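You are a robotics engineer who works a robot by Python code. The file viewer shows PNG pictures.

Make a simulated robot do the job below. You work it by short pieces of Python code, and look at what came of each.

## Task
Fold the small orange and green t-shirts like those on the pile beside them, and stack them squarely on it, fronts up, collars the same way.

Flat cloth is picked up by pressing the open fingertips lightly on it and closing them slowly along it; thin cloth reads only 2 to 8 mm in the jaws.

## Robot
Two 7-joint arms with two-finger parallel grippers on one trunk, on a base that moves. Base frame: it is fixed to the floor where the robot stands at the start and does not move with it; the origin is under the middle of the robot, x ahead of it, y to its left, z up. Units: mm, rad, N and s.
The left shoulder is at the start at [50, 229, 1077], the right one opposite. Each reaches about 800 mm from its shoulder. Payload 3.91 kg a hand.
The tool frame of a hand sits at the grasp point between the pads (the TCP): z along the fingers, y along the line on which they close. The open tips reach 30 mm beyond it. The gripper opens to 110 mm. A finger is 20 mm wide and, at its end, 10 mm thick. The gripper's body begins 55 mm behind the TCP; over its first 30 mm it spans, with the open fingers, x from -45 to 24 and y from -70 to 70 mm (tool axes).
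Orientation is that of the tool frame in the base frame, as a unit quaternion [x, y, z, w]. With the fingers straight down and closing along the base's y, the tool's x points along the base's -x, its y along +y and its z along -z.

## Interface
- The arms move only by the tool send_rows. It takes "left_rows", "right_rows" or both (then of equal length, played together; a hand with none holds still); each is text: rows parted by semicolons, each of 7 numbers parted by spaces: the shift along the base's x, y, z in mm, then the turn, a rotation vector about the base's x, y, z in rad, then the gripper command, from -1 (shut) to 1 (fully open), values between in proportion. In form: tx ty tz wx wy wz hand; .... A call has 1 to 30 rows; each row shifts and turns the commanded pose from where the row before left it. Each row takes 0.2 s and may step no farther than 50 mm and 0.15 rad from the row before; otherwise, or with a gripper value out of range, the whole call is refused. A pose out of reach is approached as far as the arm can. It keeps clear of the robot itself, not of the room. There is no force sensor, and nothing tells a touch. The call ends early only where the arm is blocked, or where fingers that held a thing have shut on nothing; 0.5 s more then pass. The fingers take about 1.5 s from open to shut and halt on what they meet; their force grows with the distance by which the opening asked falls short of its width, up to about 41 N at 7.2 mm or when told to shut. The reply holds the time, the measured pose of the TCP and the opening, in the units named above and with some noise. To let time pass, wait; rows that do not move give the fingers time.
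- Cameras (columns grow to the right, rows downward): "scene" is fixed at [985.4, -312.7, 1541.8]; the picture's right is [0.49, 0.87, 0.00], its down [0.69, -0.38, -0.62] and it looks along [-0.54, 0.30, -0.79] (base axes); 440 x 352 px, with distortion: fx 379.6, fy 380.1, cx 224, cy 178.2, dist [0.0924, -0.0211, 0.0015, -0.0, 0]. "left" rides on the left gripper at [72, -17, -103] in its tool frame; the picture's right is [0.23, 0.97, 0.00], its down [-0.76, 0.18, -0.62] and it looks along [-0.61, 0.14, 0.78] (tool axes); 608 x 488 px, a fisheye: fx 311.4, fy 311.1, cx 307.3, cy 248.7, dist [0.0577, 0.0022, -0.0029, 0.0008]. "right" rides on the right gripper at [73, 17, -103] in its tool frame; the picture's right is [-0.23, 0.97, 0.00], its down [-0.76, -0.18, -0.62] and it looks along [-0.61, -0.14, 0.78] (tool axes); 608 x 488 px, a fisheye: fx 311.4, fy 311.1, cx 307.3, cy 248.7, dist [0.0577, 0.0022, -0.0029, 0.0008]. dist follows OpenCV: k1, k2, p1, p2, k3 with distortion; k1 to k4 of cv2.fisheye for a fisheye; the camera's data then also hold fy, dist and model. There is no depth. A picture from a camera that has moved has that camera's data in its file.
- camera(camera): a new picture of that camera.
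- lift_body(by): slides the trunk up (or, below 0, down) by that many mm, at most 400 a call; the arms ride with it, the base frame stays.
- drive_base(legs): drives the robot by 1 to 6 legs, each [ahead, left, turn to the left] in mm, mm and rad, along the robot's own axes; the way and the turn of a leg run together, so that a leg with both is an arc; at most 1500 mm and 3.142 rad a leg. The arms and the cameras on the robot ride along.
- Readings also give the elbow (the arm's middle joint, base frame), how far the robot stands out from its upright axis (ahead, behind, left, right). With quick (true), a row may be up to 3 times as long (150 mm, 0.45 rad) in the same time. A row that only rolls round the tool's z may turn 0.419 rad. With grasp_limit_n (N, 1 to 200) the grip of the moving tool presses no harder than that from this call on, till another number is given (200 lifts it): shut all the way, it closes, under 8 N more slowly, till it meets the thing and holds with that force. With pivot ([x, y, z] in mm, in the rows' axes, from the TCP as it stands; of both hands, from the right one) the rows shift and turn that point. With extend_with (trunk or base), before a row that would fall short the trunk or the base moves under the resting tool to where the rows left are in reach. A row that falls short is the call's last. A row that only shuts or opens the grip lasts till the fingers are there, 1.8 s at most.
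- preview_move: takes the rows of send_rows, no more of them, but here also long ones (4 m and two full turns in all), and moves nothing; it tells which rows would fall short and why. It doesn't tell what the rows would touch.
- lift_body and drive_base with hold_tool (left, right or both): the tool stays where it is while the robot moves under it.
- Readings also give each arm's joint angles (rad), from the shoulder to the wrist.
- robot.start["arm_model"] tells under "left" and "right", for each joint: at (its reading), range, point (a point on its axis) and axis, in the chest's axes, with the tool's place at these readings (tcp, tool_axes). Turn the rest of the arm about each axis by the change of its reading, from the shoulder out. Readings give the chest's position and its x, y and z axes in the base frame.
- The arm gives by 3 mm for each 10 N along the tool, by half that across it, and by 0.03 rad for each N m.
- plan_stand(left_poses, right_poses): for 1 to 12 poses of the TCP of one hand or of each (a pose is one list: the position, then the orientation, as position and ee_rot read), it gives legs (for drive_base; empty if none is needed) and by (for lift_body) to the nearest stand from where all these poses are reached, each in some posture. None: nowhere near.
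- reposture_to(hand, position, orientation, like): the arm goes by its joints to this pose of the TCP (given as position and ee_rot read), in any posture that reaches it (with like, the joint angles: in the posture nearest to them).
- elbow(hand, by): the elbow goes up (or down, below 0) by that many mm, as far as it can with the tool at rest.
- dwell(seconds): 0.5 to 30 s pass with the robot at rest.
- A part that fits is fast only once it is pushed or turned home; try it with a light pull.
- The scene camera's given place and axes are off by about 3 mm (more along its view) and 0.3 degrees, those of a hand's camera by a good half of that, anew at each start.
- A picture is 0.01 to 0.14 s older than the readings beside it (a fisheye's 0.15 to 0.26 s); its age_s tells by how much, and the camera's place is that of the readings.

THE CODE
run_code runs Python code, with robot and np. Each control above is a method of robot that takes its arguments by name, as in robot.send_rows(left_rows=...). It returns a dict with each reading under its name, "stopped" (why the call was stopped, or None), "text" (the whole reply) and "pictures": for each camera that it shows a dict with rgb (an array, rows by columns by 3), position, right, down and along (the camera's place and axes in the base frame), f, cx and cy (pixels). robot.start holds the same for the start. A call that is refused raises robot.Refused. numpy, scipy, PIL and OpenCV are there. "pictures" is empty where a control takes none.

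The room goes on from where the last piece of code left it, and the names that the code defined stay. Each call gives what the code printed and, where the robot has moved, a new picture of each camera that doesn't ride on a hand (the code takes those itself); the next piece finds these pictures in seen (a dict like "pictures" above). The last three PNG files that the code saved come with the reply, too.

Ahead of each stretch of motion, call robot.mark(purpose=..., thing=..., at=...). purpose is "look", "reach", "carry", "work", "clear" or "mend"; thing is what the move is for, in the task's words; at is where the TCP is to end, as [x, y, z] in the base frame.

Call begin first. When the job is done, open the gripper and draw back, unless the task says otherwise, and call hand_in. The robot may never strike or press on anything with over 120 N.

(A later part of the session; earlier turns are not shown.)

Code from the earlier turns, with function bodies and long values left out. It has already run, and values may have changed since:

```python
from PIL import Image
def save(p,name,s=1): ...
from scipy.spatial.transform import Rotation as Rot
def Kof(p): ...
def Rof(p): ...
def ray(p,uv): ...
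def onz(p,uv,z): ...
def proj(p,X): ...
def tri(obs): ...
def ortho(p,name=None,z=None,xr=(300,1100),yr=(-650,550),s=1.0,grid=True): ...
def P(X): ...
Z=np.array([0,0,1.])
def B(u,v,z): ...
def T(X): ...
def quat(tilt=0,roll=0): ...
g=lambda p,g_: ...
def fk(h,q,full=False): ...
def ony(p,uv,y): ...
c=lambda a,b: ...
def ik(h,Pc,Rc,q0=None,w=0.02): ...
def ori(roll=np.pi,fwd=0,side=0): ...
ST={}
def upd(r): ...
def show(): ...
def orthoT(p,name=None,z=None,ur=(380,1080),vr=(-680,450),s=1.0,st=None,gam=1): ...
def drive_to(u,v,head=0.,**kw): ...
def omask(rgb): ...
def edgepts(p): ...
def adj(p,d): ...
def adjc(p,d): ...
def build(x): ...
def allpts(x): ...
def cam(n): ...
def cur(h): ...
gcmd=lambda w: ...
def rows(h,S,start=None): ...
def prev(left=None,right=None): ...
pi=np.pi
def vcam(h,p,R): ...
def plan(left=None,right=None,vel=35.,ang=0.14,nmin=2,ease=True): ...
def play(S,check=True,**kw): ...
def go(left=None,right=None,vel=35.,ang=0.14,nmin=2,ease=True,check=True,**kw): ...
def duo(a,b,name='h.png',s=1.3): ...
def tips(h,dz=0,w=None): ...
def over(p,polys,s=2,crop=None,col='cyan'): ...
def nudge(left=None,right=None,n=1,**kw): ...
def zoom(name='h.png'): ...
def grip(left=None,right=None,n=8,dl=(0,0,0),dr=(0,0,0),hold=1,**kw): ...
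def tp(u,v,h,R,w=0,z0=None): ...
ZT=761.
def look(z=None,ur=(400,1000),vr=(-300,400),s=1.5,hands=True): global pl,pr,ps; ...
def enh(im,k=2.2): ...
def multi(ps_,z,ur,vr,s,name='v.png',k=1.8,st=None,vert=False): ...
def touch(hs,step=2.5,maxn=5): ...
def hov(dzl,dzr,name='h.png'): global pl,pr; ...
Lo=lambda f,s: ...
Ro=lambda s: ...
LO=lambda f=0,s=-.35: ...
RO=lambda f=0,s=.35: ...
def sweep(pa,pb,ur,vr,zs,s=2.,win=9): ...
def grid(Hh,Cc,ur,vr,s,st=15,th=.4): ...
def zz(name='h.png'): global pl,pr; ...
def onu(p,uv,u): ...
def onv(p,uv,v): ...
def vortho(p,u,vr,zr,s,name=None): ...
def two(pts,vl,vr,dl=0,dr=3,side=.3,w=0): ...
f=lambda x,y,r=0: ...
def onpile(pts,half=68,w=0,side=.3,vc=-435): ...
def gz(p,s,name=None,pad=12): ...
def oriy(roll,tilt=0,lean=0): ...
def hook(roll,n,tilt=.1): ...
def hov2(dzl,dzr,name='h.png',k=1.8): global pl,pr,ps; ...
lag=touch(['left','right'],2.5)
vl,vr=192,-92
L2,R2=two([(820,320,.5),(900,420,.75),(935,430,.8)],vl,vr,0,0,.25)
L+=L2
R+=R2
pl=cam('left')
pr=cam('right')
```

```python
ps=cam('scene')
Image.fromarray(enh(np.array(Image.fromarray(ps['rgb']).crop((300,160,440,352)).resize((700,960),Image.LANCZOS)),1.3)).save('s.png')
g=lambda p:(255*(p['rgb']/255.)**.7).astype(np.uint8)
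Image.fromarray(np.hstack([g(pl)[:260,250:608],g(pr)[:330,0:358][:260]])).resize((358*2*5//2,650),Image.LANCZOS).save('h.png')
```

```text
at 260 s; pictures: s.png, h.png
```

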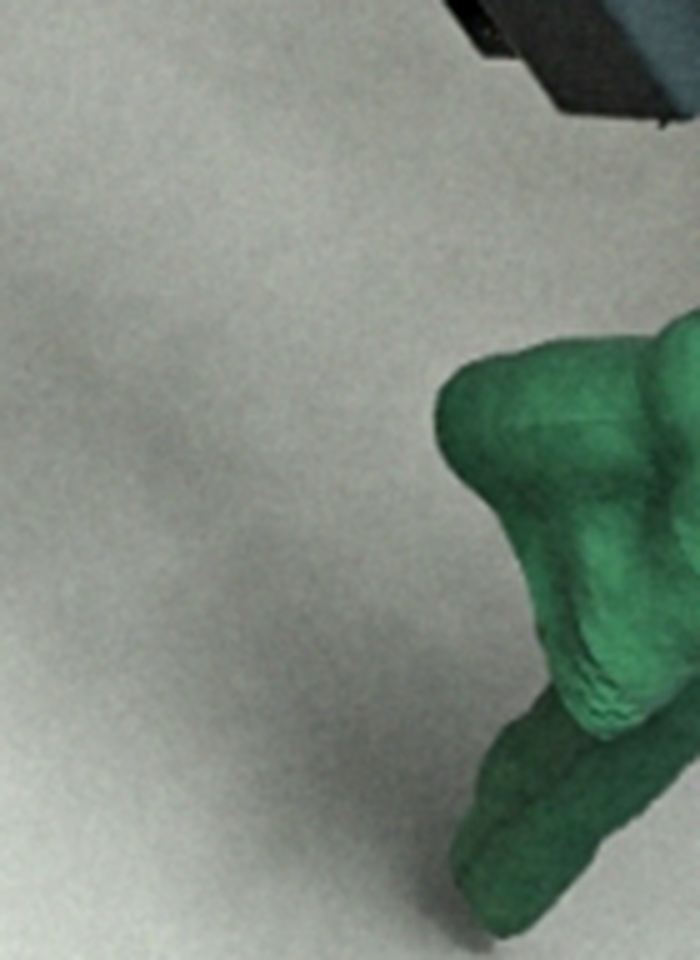

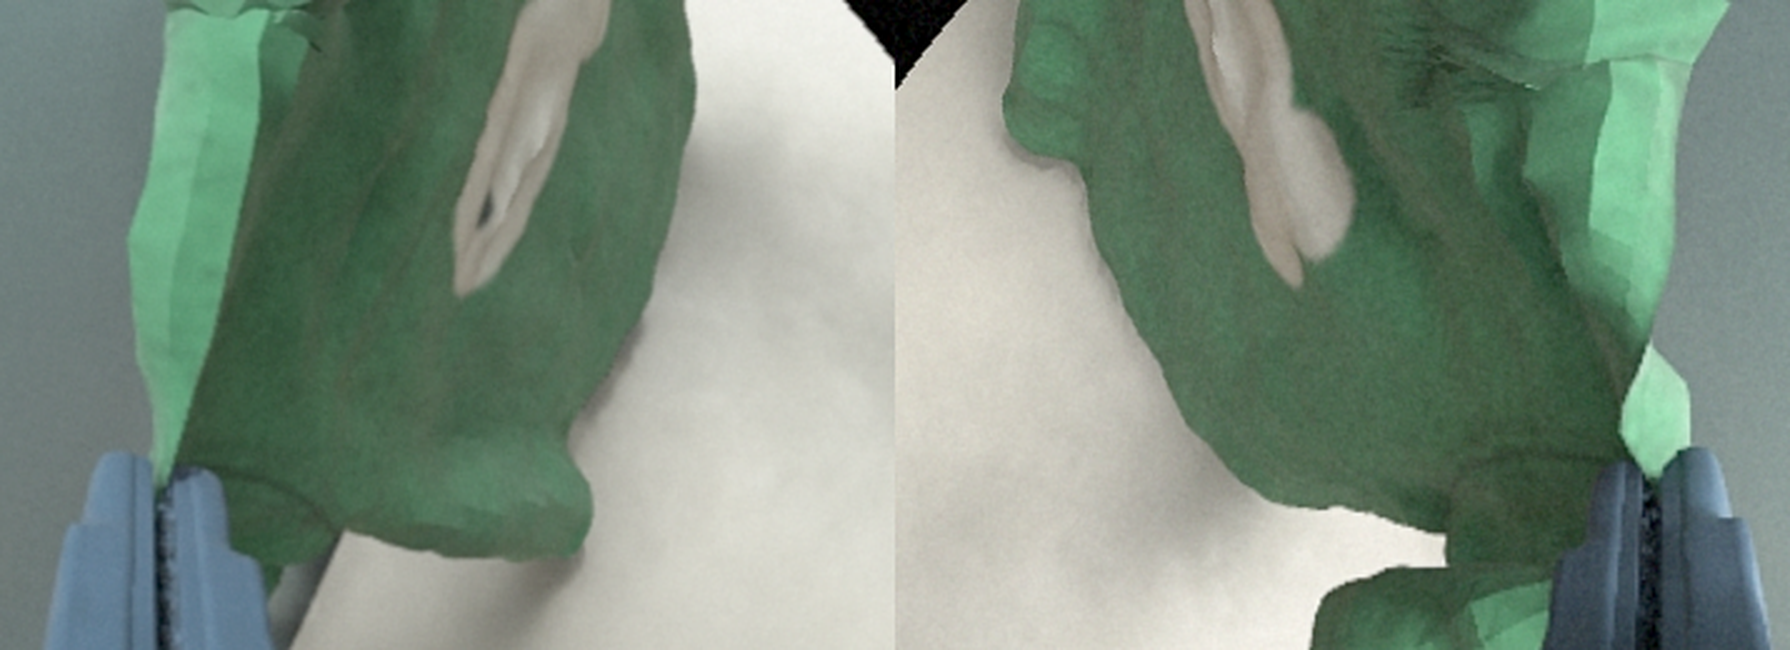

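```python
vl,vr=194,-94
L,R=two([(955,420,.85),(942,387,.82),(870,326,.7),(760,236,.5),(680,168,.4)],vl,vr,0,0,.2)
robot.mark(purpose='work',thing='green t-shirt',at=list(B(*L[-1][0])))
go(L,R,vel=28)
print(ST['left_width'],ST['right_width'],cur('left')[0],cur('right')[0])
look(ur=(400,1060),vr=(-300,400),s=1.3)
```

```text
2.3 1.9 [668.46339727 199.54121506 956.6       ] [667.99350682 -99.76334421 955.9       ]
at 265 s; pictures: scene, os.png, h.png
```

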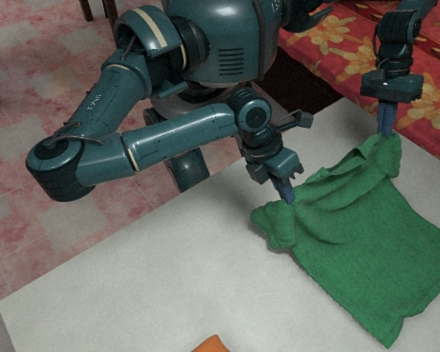

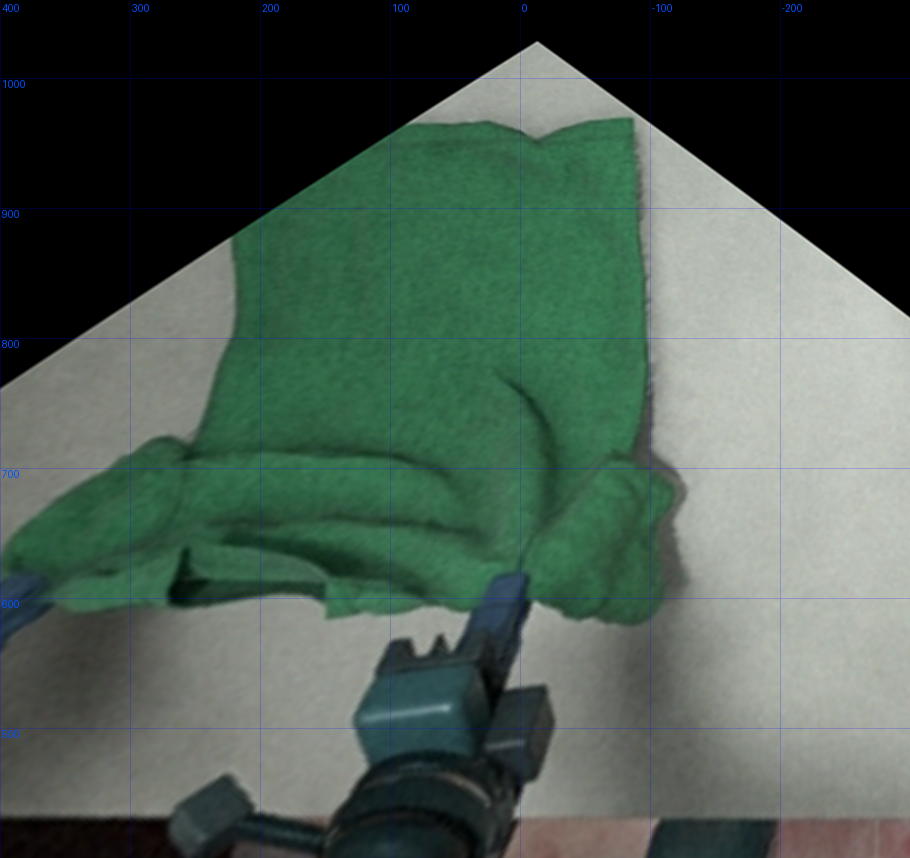

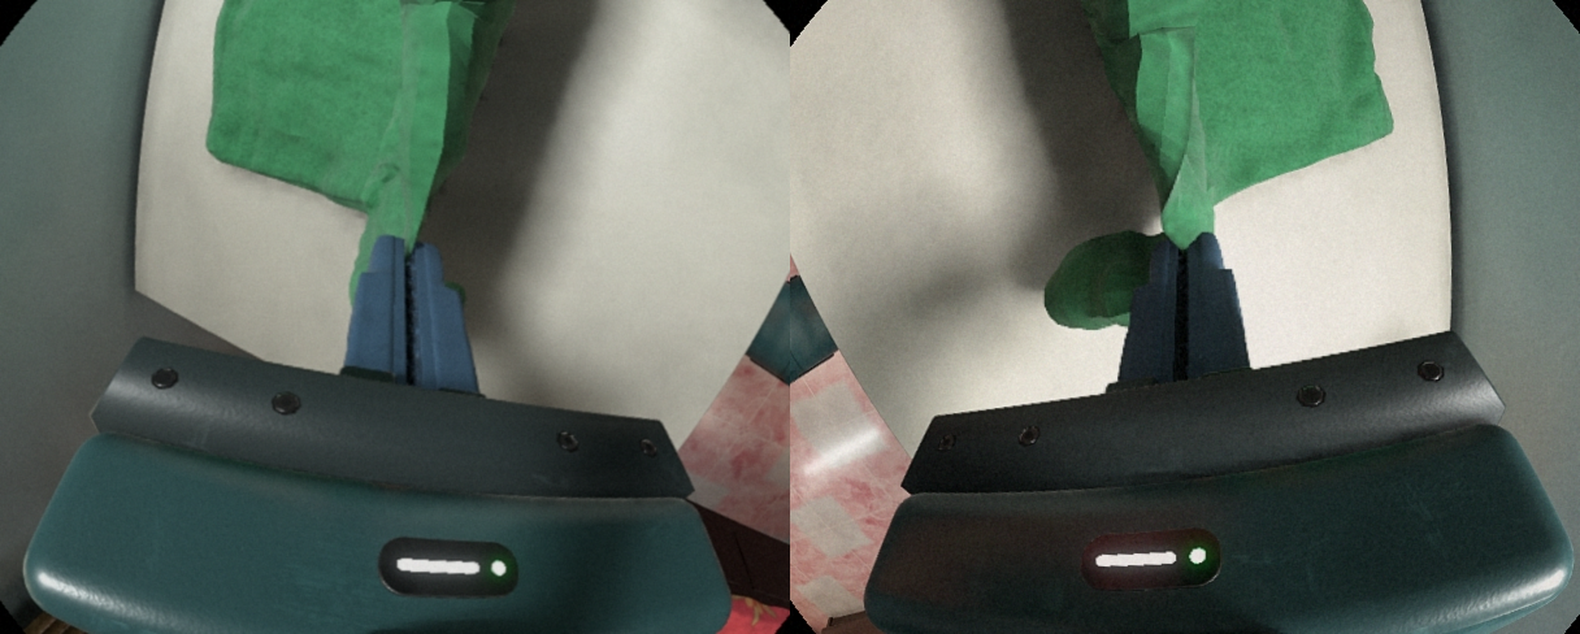

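```python
Image.fromarray(enh(np.array(Image.fromarray(ps['rgb']).crop((230,110,440,352)).resize((1050,1210),Image.LANCZOS)),1.5)).save('s.png')
# sleeve point nearest robot
X,e=tri([(ps,np.array([251,215.])),(pr,f(1047,300,1))]);print(T(X),e)
print(T(onz(pl,[f(208,150)],ZT+3)),T(onz(pr,[f(1392,128,1)],ZT+3)))
```

```text
[ 611.30124398 -122.75202971  814.85119787] [array([0.3, 0.1]), array([-0.5,  0.5])]
[[947.10604286 204.90553365 764.        ]] [[961.91358396 -86.81791574 764.        ]]
at 265 s; pictures: s.png
```

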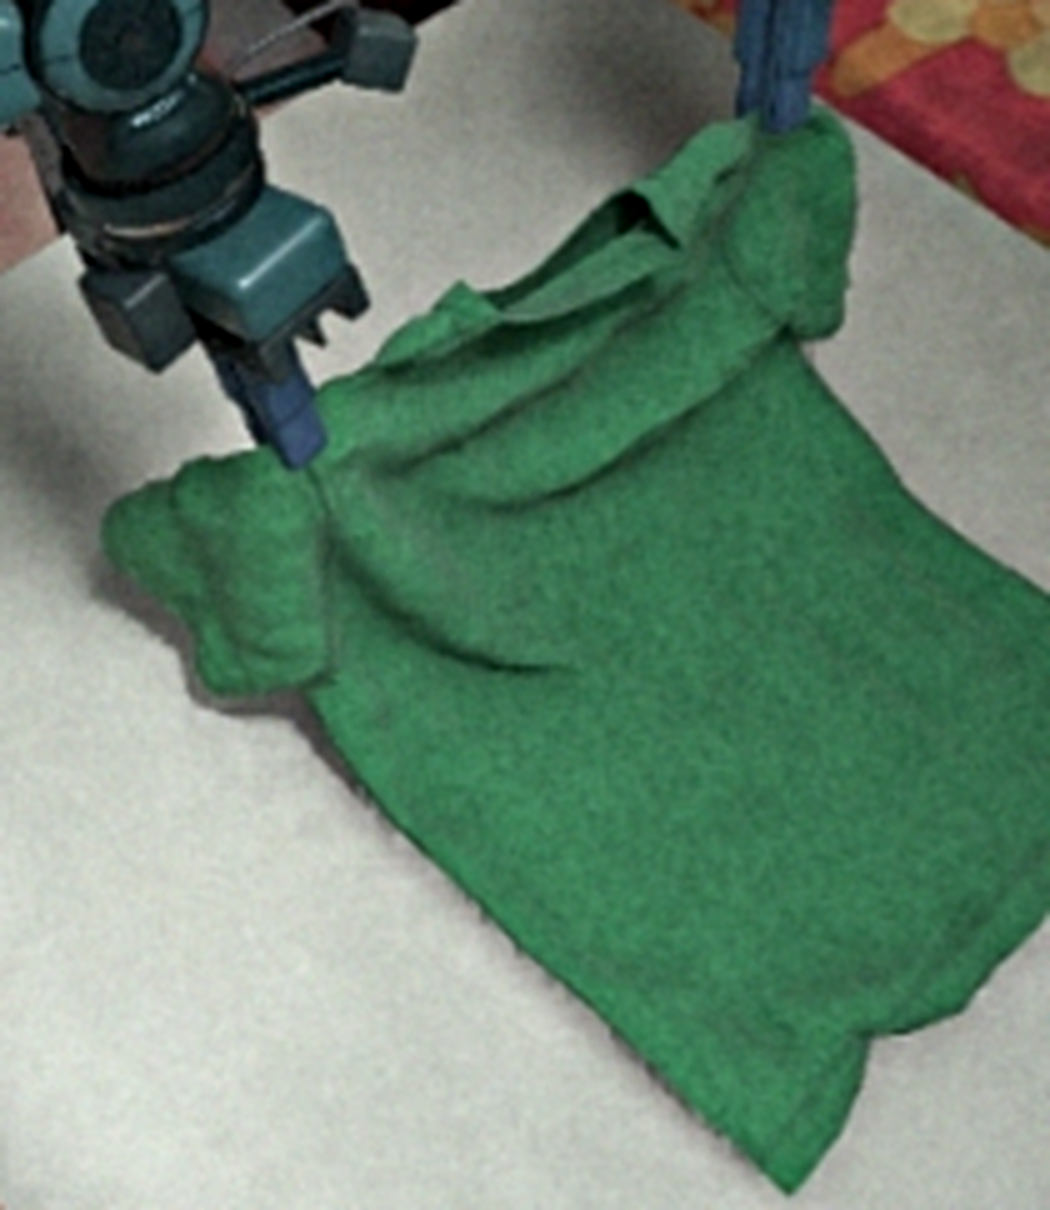

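```python
L=[];R=[]
for u,h,fw,half,sd in [(605,130,.33,145,.15),(552,70,.27,142,.12),(522,30,.22,144,.1),(503,7,.2,149,.05)]:
    l,r=two([(u,h,fw)],51+half,51-half,0,0,sd);L+=l;R+=r
robot.mark(purpose='work',thing='green t-shirt',at=list(B(*L[-1][0])))
go(L,R,vel=24)
print(ST['left_width'],ST['right_width'],cur('left')[0],cur('right')[0])
look(ur=(400,1060),vr=(-300,400),s=1.3)
```

```text
NOT MOVED 0 left hand would fall short: row 6, 7, 8, 9, 10, 11 (row 6: joint 4 at its end (1 is at the shoulder); short by 23.0 mm and 0.017 rad; the last pose is in reach with the trunk moved by 50.0 mm; with extend_with the robot looks for a place from which the rows are in reach)
right hand would fall short: row 5, 6, 7, 8, 9, 10, 11 (row 5: joint 4 at its end (1 is at the shoulder); short by 7.0 mm and 0.0 rad; the last pose is in reach with the trunk moved by 100.0 mm; with extend_with the robot looks for a place from which the rows are in reach)
2.3 1.9 [668.46339727 199.54121506 956.6       ] [667.99350682 -99.76334421 955.9       ]
at 265 s; pictures: scene, os.png, h.png
```

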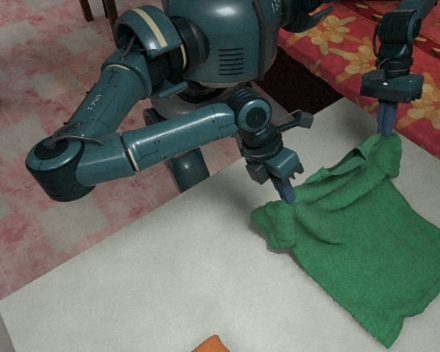

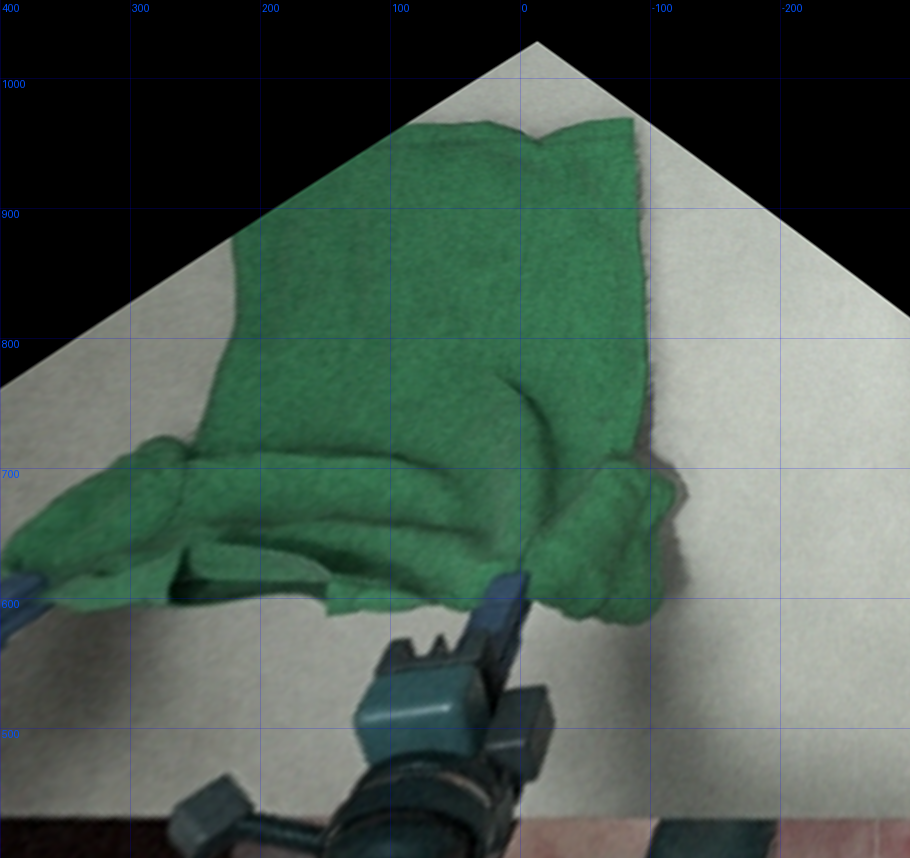

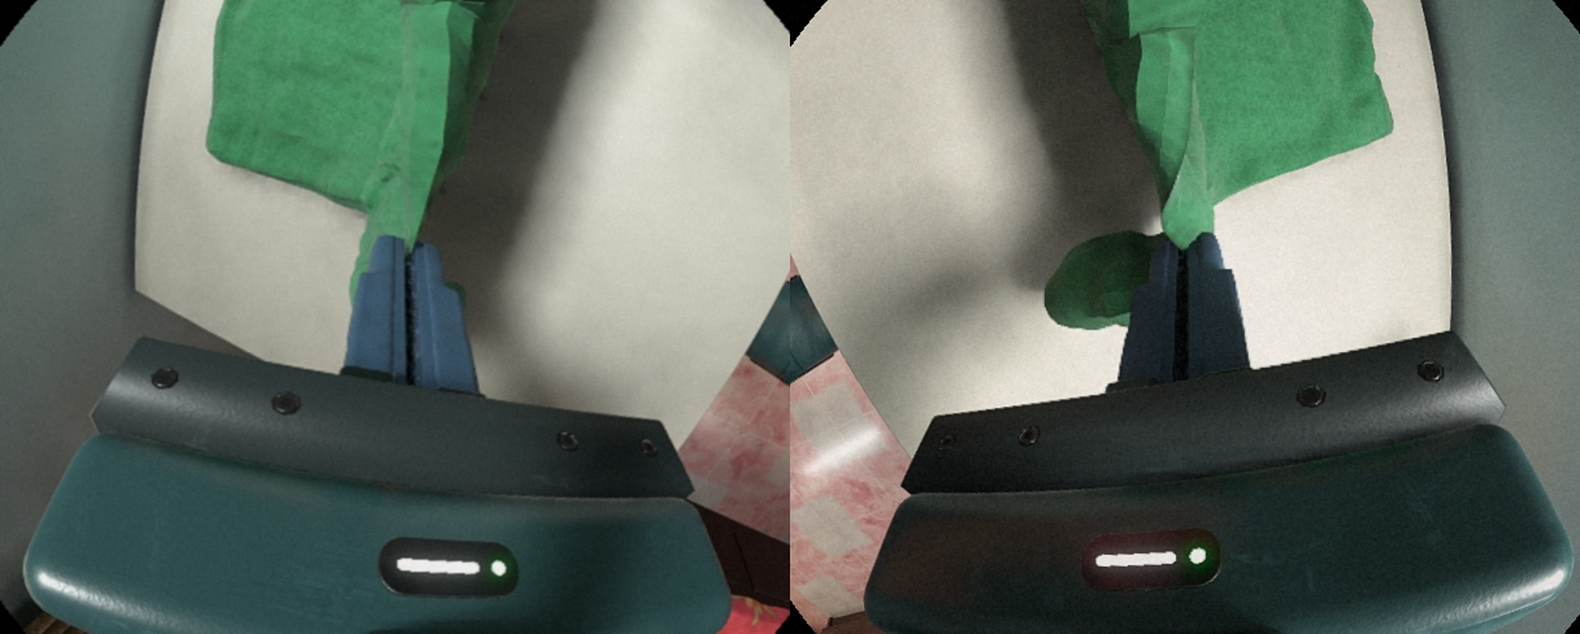

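```python
for fws,sds in [((.1,-.05,-.1,-.1),(.15,.12,.1,.05)),((.1,0,0,0),(.2,.25,.25,.25)),((.15,0.05,0.05,0.05),(.3,.35,.35,.35)),((0,-.15,-.2,-.2),(.15,.12,.1,.05))]:
    L=[];R=[]
    for (u,h,half),fw,sd in zip([(605,130,145),(552,70,142),(522,30,144),(503,7,149)],fws,sds):
        l,r=two([(u,h,fw)],51+half,51-half,0,0,sd);L+=l;R+=r
    print(fws,sds,prev(L,R)[:500])
print({k:ST[k] for k in ST if 'chest' in k or 'robot' in k or 'trunk' in k})
```

```text
(0.1, -0.05, -0.1, -0.1) (0.15, 0.12, 0.1, 0.05) every row is in reach
(0.1, 0, 0, 0) (0.2, 0.25, 0.25, 0.25) right hand would fall short: row 4 (row 4: joint 4 at its end (1 is at the shoulder); short by 8.0 mm and 0.0 rad; the last pose is in reach with the trunk moved by 50.0 mm; with extend_with the robot looks for a place from which the rows are in reach)
(0.15, 0.05, 0.05, 0.05) (0.3, 0.35, 0.35, 0.35) left hand would fall short: row 4 (row 4: joint 4 at its end (1 is at the shoulder); short by 29.0 mm and 0.0 rad; the last pose is in reach with the trunk moved by 50.0 mm; with extend_with the robot looks for a place from which the rows are in reach)
right hand would fall short: row 3, 4 (row 3: joint 4 at its end (1 is at the shoulder); short by 6.0 mm and 0.0 rad; the last pose is in reach with the trunk moved by 50.0 mm; with extend_with the robot looks for a place from which the rows are i
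(0, -0.15, -0.2, -0.2) (0.15, 0.12, 0.1, 0.05) every row is in reach
{'trunk travel left (down, up)': [-297.0, 206.0], 'robot x, y, heading': [237.1, 94.6, 0.149], 'chest position': [239.8, 92.8, 1076.8], 'chest axes': [[0.9888, 0.1493, 0.0001], [-0.1493, 0.9888, 0.0], [-0.0001, -0.0001, 1.0]]}
at 265 s; pictures: scene
```

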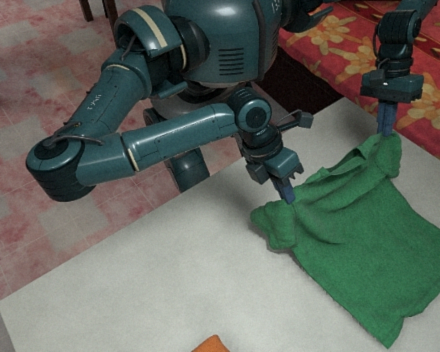

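```python
L=[];R=[]
for (u,h,half),fw,sd in zip([(605,130,145),(552,70,142),(524,30,144),(506,8,149)],(.1,-.05,-.08,-.06),(.15,.12,.1,.05)):
    l,r=two([(u,h,fw)],51+half,51-half,0,0,sd);L+=l;R+=r
robot.mark(purpose='work',thing='green t-shirt',at=list(B(*L[-1][0])))
go(L,R,vel=24)
print(ST['left_width'],ST['right_width'],cur('left')[0],cur('right')[0])
look(ur=(400,1060),vr=(-300,400),s=1.3)
```

```text
2.3 1.9 [507.17705634 201.07947065 799.1       ] [507.98795751 -99.82807734 798.8       ]
at 268 s; pictures: scene, os.png, h.png
```

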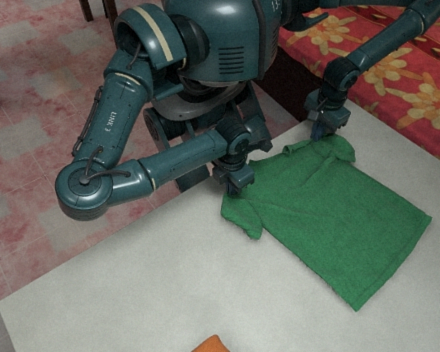

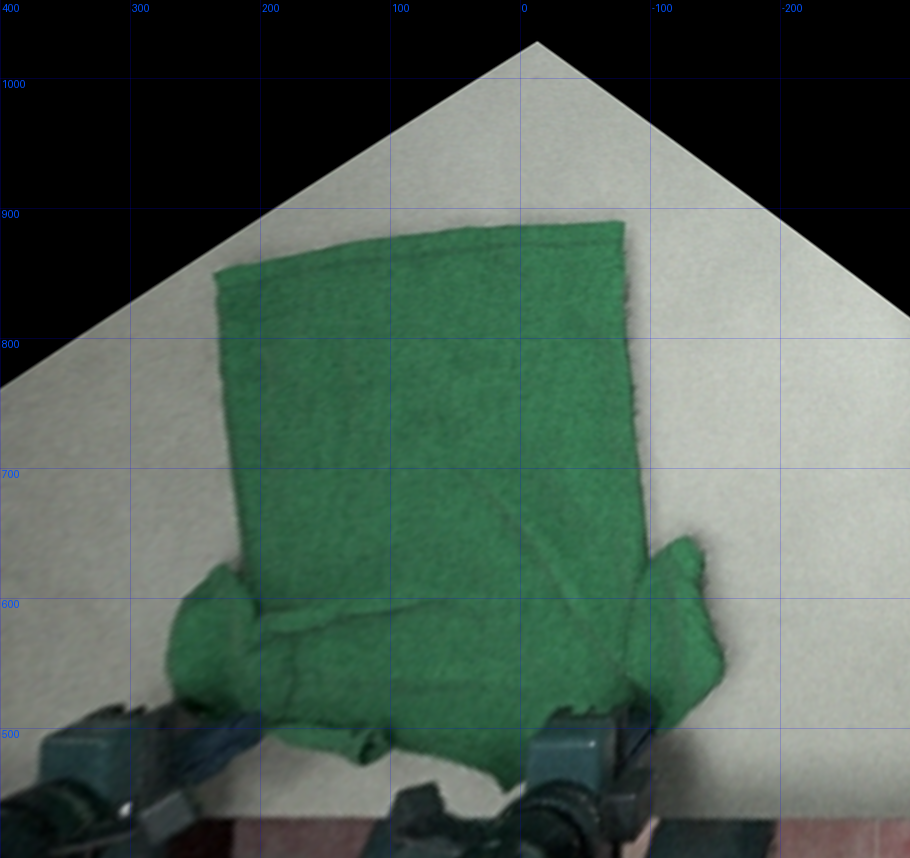

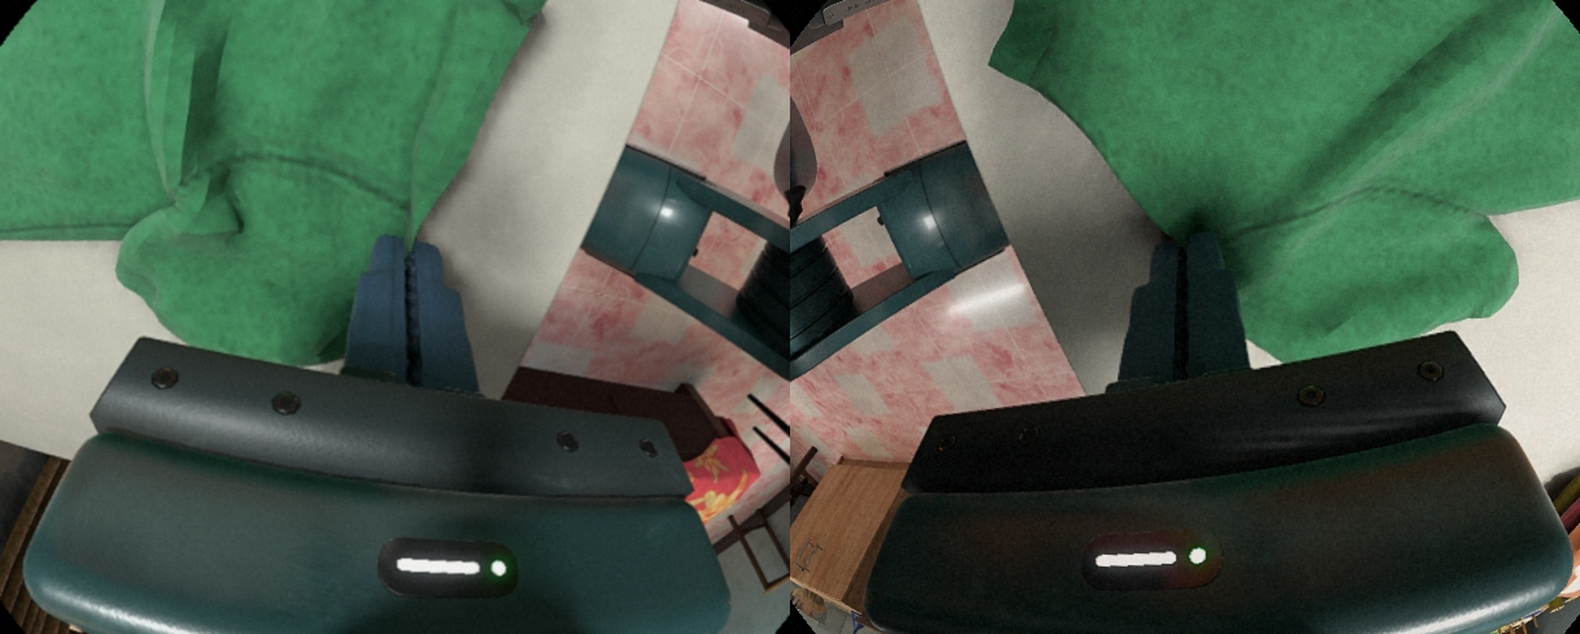

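```python
multi([pl,pr],ZT+5,(430,700),(-200,300),2.0,'v.png',1.8,vert=True)
Image.fromarray(enh(np.array(Image.fromarray(ps['rgb']).crop((210,110,400,260)).resize((1330,1050),Image.LANCZOS)),1.8)).save('s.png')
Image.fromarray(enh(np.array(Image.fromarray(pl['rgb']).crop((60,0,460,300)).resize((1400,1050),Image.LANCZOS)),1.8)).save('h.png')
```

```text
at 268 s; pictures: v.png, s.png, h.png
```

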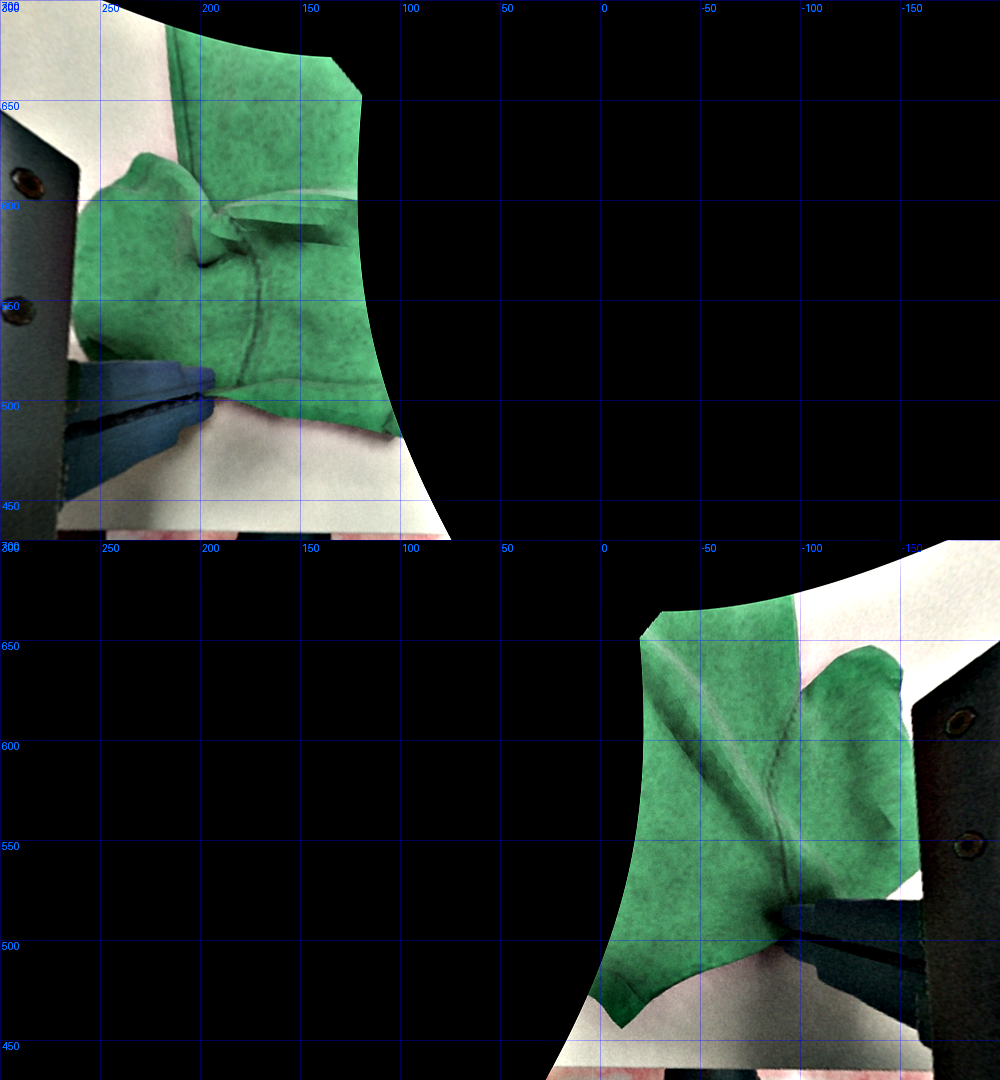

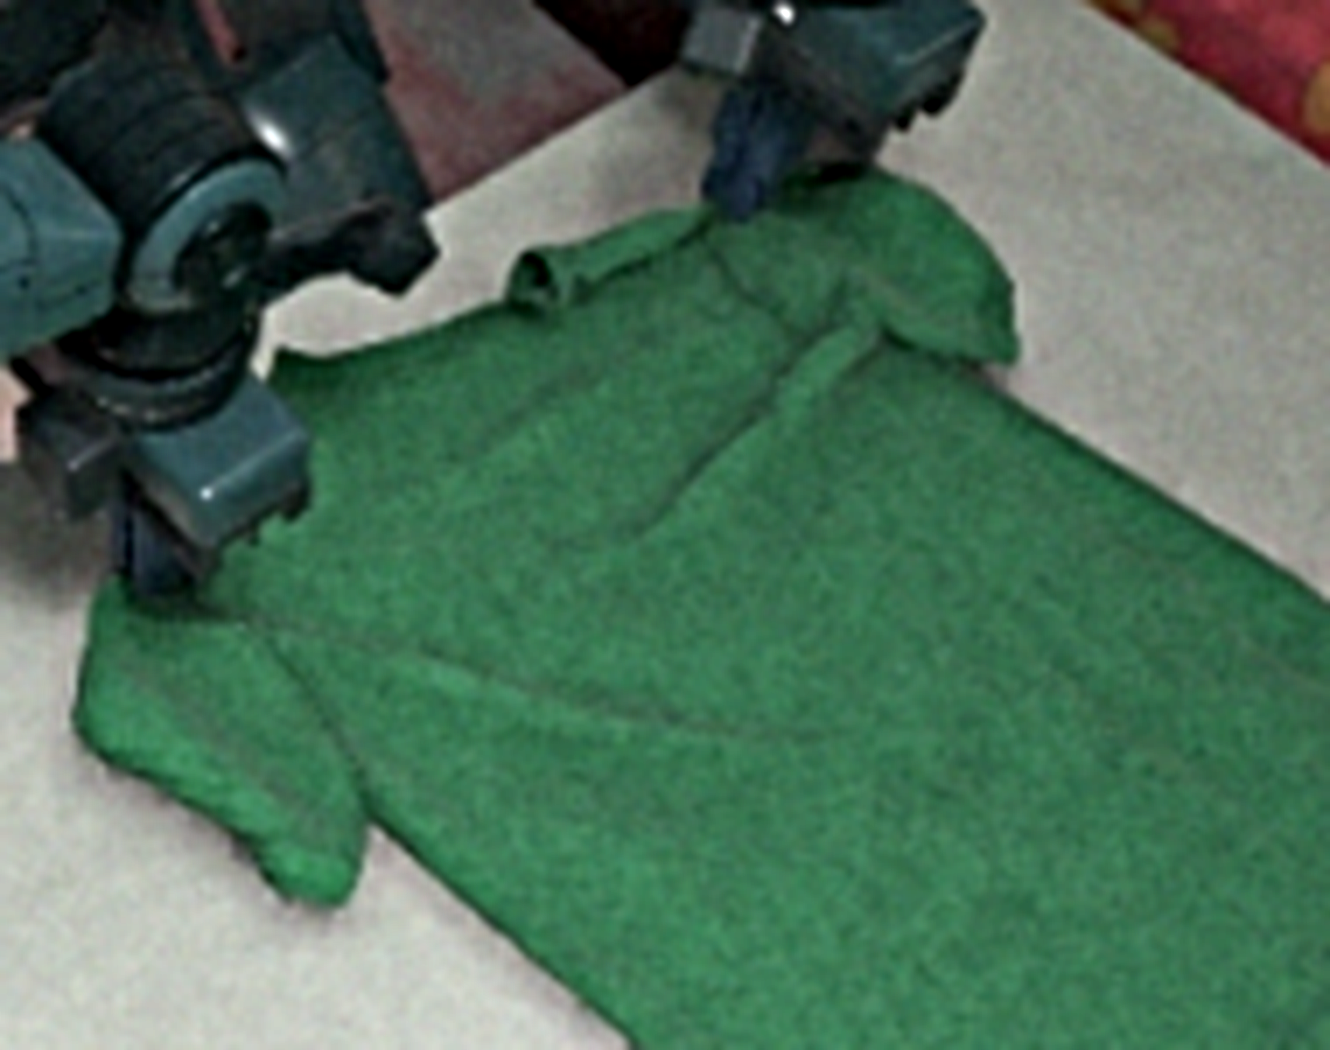

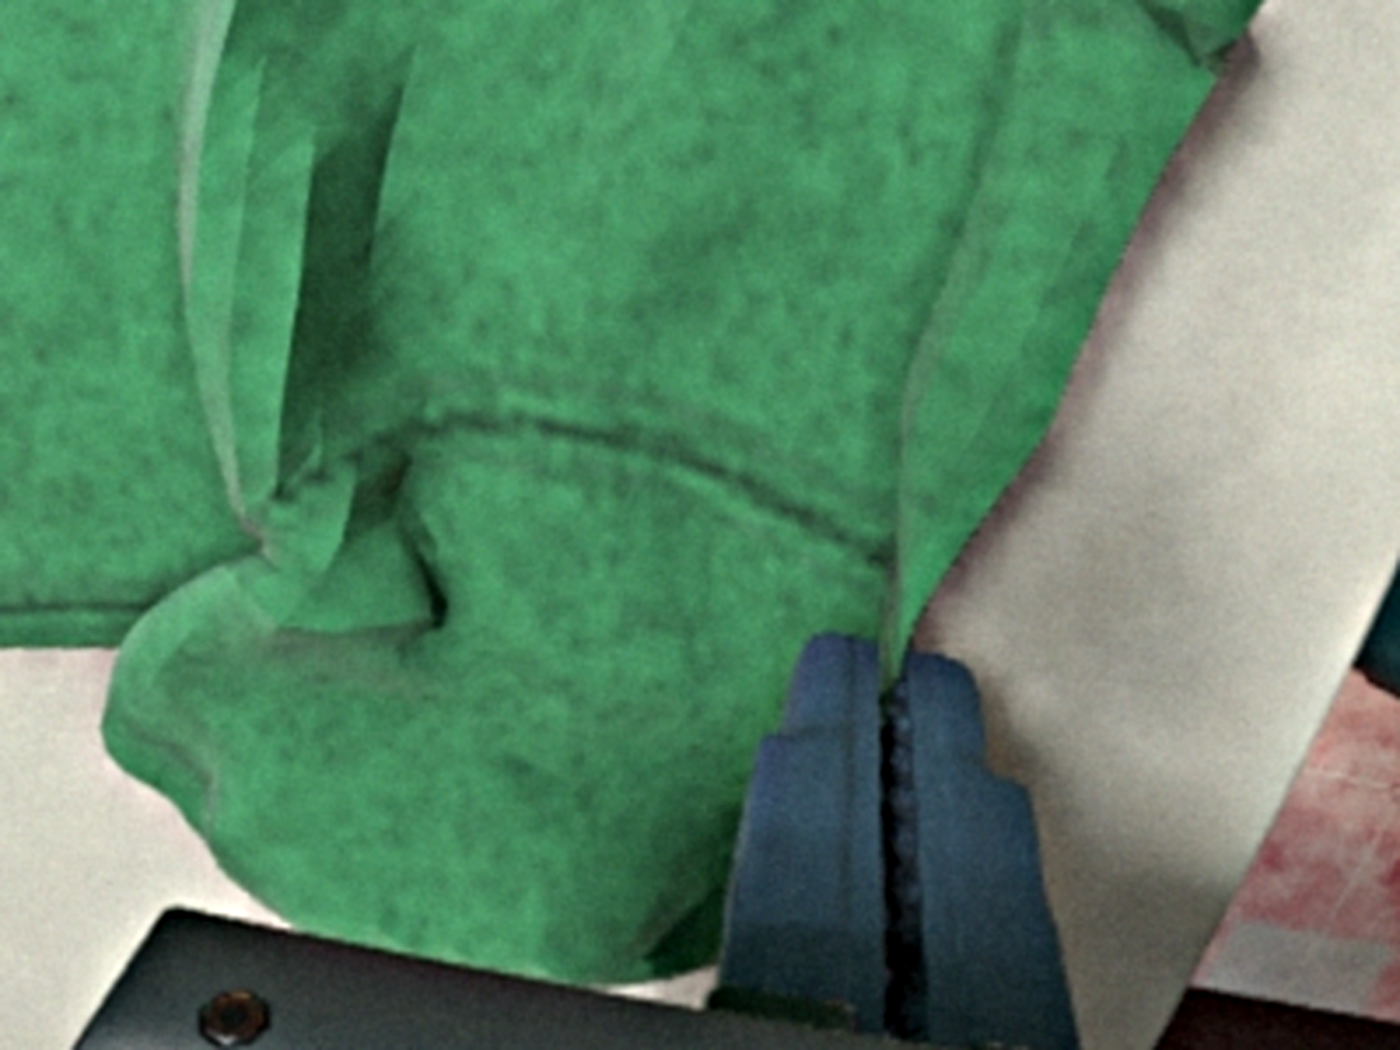

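```python
print(ST['left_joints'] if 'left_joints' in ST else [k for k in ST])
for k in ST:
    if 'joint' in k: print(k,ST[k])
print([ (j['range']) for j in robot.start['arm_model']['right']['joints']] if 'joints' in robot.start['arm_model']['right'] else robot.start['arm_model']['right'].keys())
ps=cam('scene');orthoT(ps,'os.png',z=ZT+3,ur=(780,920),vr=(-120,280),s=4)
```

```text
['stopped', 't', 'left_position', 'left_ee_rot', 'left_width', 'left_joint angles', 'left_elbow', 'right_position', 'right_ee_rot', 'right_width', 'right_joint angles', 'right_elbow', 'trunk travel left (down, up)', 'robot x, y, heading', 'stands out', 'chest position', 'chest axes', 'arm_model', "left joints allow a turn about the tool's z of", "right joints allow a turn about the tool's z of"]
left_joint angles [1.655, 0.784, -2.066, 2.436, -1.817, 1.19, 0.091]
right_joint angles [1.319, 0.925, -1.723, 2.447, -1.874, 1.415, -0.017]
left joints allow a turn about the tool's z of [3.142, -2.967]
right joints allow a turn about the tool's z of [3.142, -2.967]
dict_keys(['at', 'range', 'point', 'axis', 'slides', 'tcp', 'tool_axes'])
at 268 s; pictures: os.png
```

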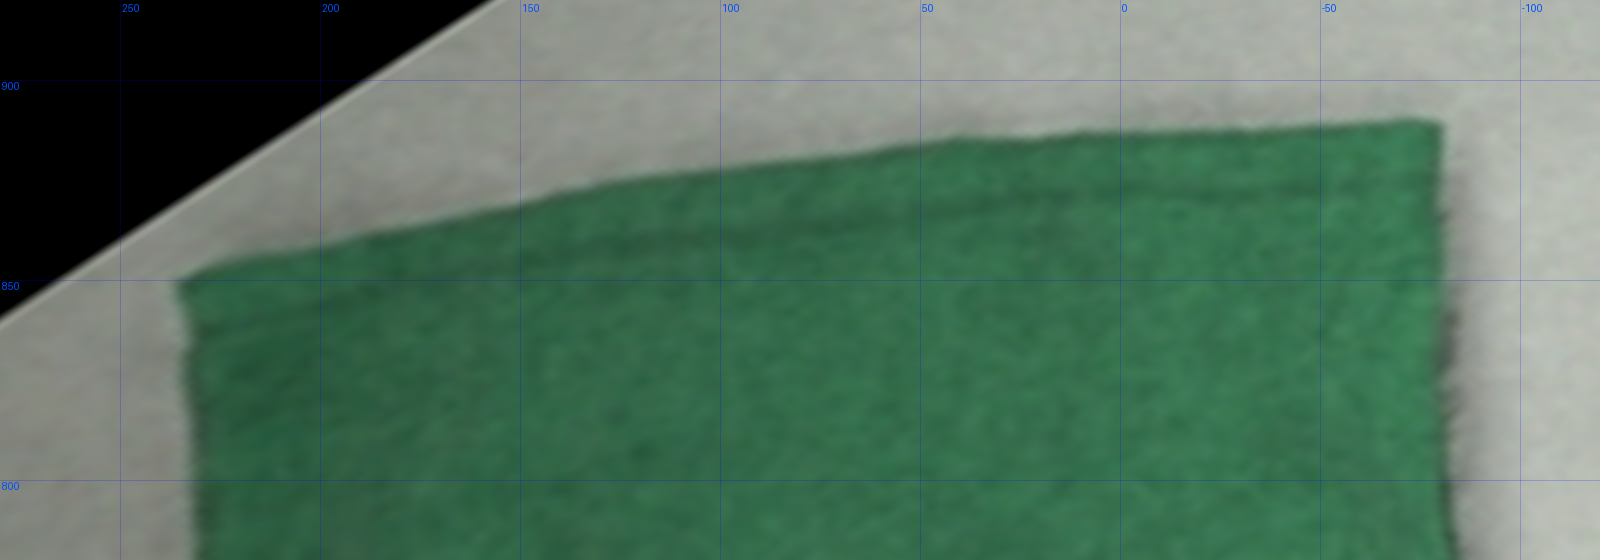

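```python
for fw in (.15,.3,.45):
  for roll in (0.07,):
    R=[tp(520,-100,60,RO(-.06,.05),24),tp(680,40,110,ori(-.7,.1,0),28),tp(830,213,45,ori(roll,fw,0),28),tp(832,213,0,ori(roll,fw,0),28),tp(868,203,8,ori(roll,fw,0),0)]
    print(fw,roll,prev(None,R)[:400])
```

```text
0.15 0.07 right hand would fall short: row 3, 4, 5 (row 3: joint 2 at its end (1 is at the shoulder); short by 28.0 mm and 0.087 rad; no clear posture reaches the last pose from here; it does with the base 71.0 mm ahead and 71.0 to the left; with extend_with the robot looks for a place from which the rows are in reach)
0.3 0.07 right hand would fall short: row 3, 4, 5 (row 3: joint 2 at its end (1 is at the shoulder); short by 7.0 mm and 0.017 rad; no clear posture reaches the last pose from here; it does with the base 100.0 mm ahead and 0.0 to the left; it does with the tool turned by [0.419, -0.279, 0.122] rad about the base axes; with extend_with the robot looks for a place from which the rows are in reach)
0.45 0.07 right hand would fall short: row 5 (row 5: joint 2 at its end (1 is at the shoulder); short by 23.0 mm and 0.0 rad; the last pose is in reach with the trunk moved by -100.0 mm; with extend_with the robot looks for a place from which the rows are in reach)
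at 268 s; pictures: scene
```

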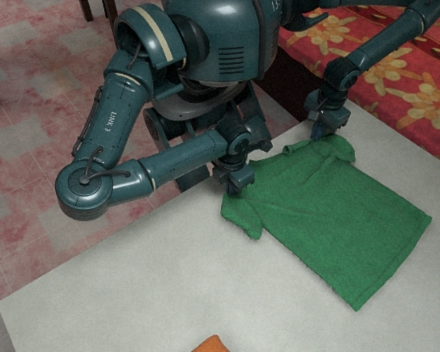

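```python
robot.mark(purpose='clear',thing='green t-shirt right shoulder',at=list(B(490,-100,800)))
go(None,[tp(503,-98,7,RO(-.08,.05),16),tp(500,-98,7,RO(-.1,.05),22),tp(486,-98,8,RO(-.14,.05),22),tp(492,-98,45,RO(-.2,.05),26)],vel=[2,2,9,25])
robot.mark(purpose='reach',thing='green t-shirt left hem corner',at=list(B(822,143,761+75)))
go(None,[tp(580,-60,100,ori(-1.25,-.1,0),28),tp(720,40,100,ori(-.5,.15,0),28),tp(830,143,48,ori(.07,.3,0),28)],vel=38)
print(cur('right')[0],cur('left')[0])
r=drive_to(250,129,hold_tool='left');print(r['stopped'],T(np.r_[ST['robot x, y, heading'][:2],0]),ST['robot x, y, heading'],cur('right')[0],cur('left')[0],ST['left_width'])
look(ur=(400,1060),vr=(-300,400),s=1.3,hands=False);hov2(0,-46)
```

```text
[820.98294494 143.0940045  837.2       ] [507.7008     201.20474071 799.2       ]
None [253.8260179  125.57058826   0.        ] [232.9, 161.1, 0.15] [822.43346531 211.50859352 837.2       ] [507.15344006 202.29579391 799.1       ] 2.3
at 275 s; pictures: scene, os.png, h.png
```

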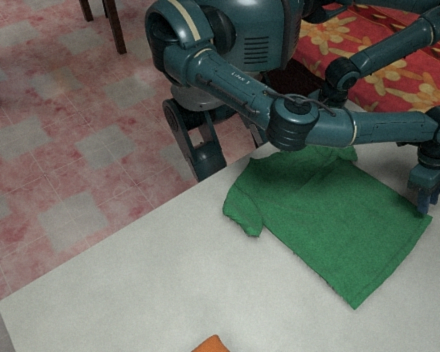

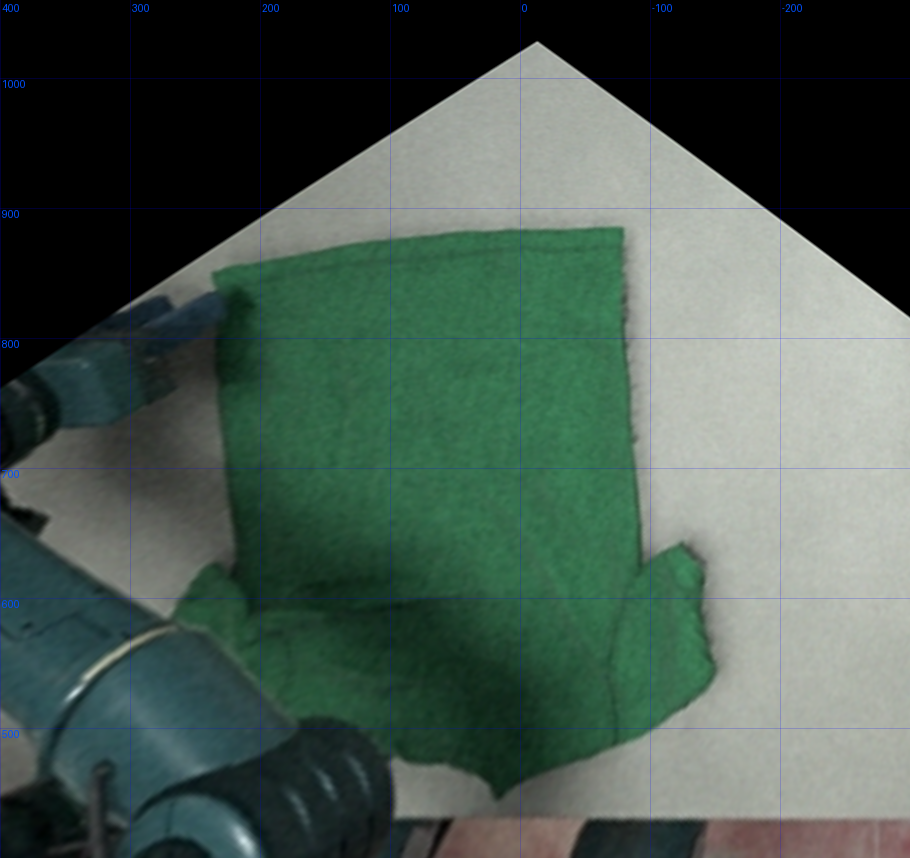

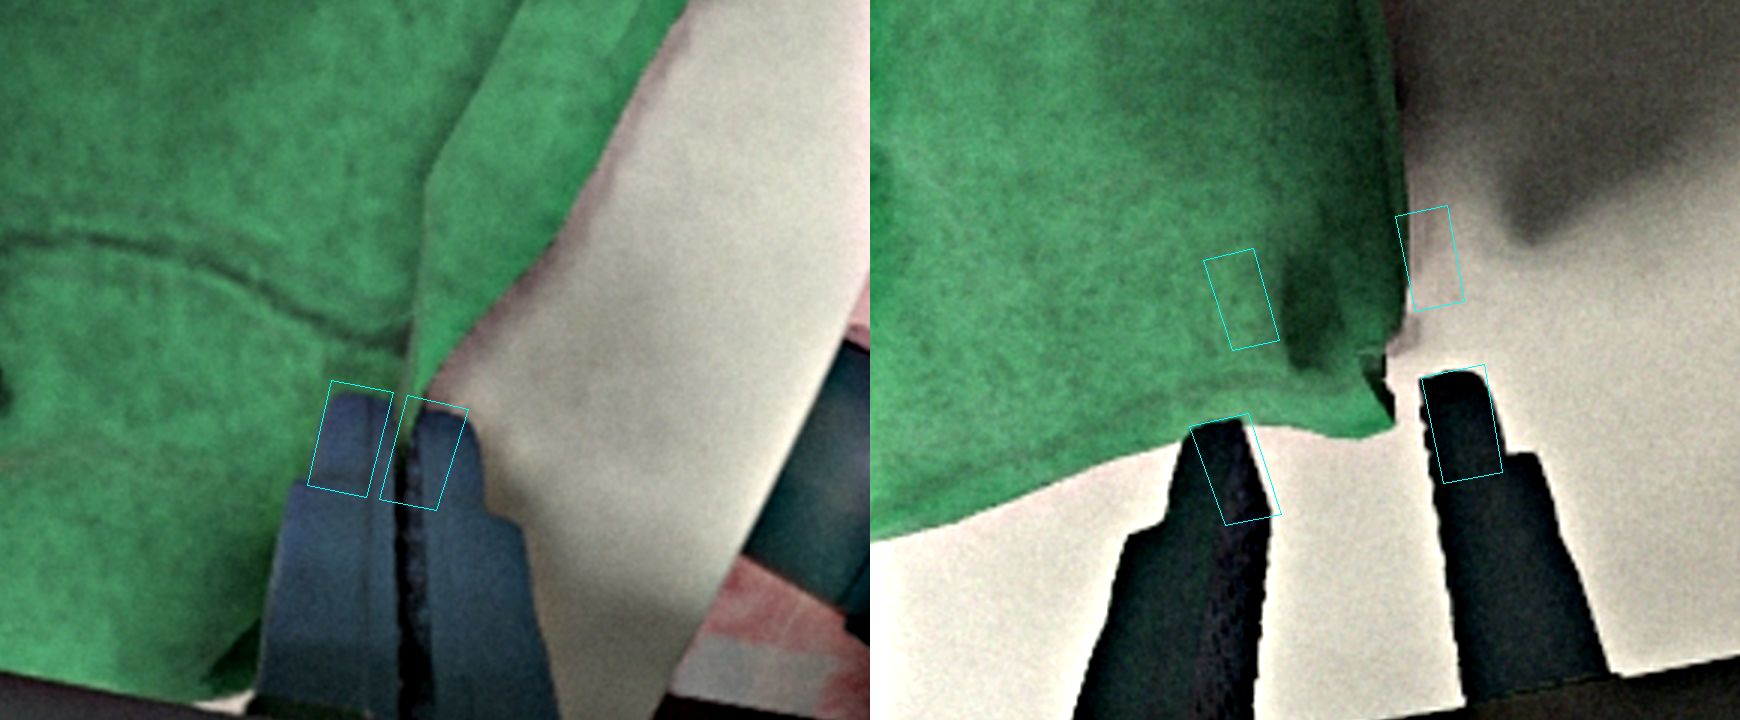

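```python
p,R0=cur('right');tip=p+30*T(R0.apply([0,0,1]));print(tip)
Rh=Rot.from_rotvec(np.cross(Z,B(0,1,0))*.08)*ori(.07,.3,0)
tgt=tp(tip[0]+8,tip[1]+8,8,Rh,26)
robot.mark(purpose='reach',thing='green t-shirt left hem corner',at=list(B(*tgt[0])))
go(None,[tgt],vel=15)
print(ST['right_position'])
lag=touch(['right'],2.5)
hov2(0,0)
```

```text
[831.34365649 211.63299004 808.55400519]
[789.5, 339.9, 797.1]
{'right': (795.5, 0.9)}
{'right': (795.4, 3.3)}
at 278 s; pictures: scene, h.png
```

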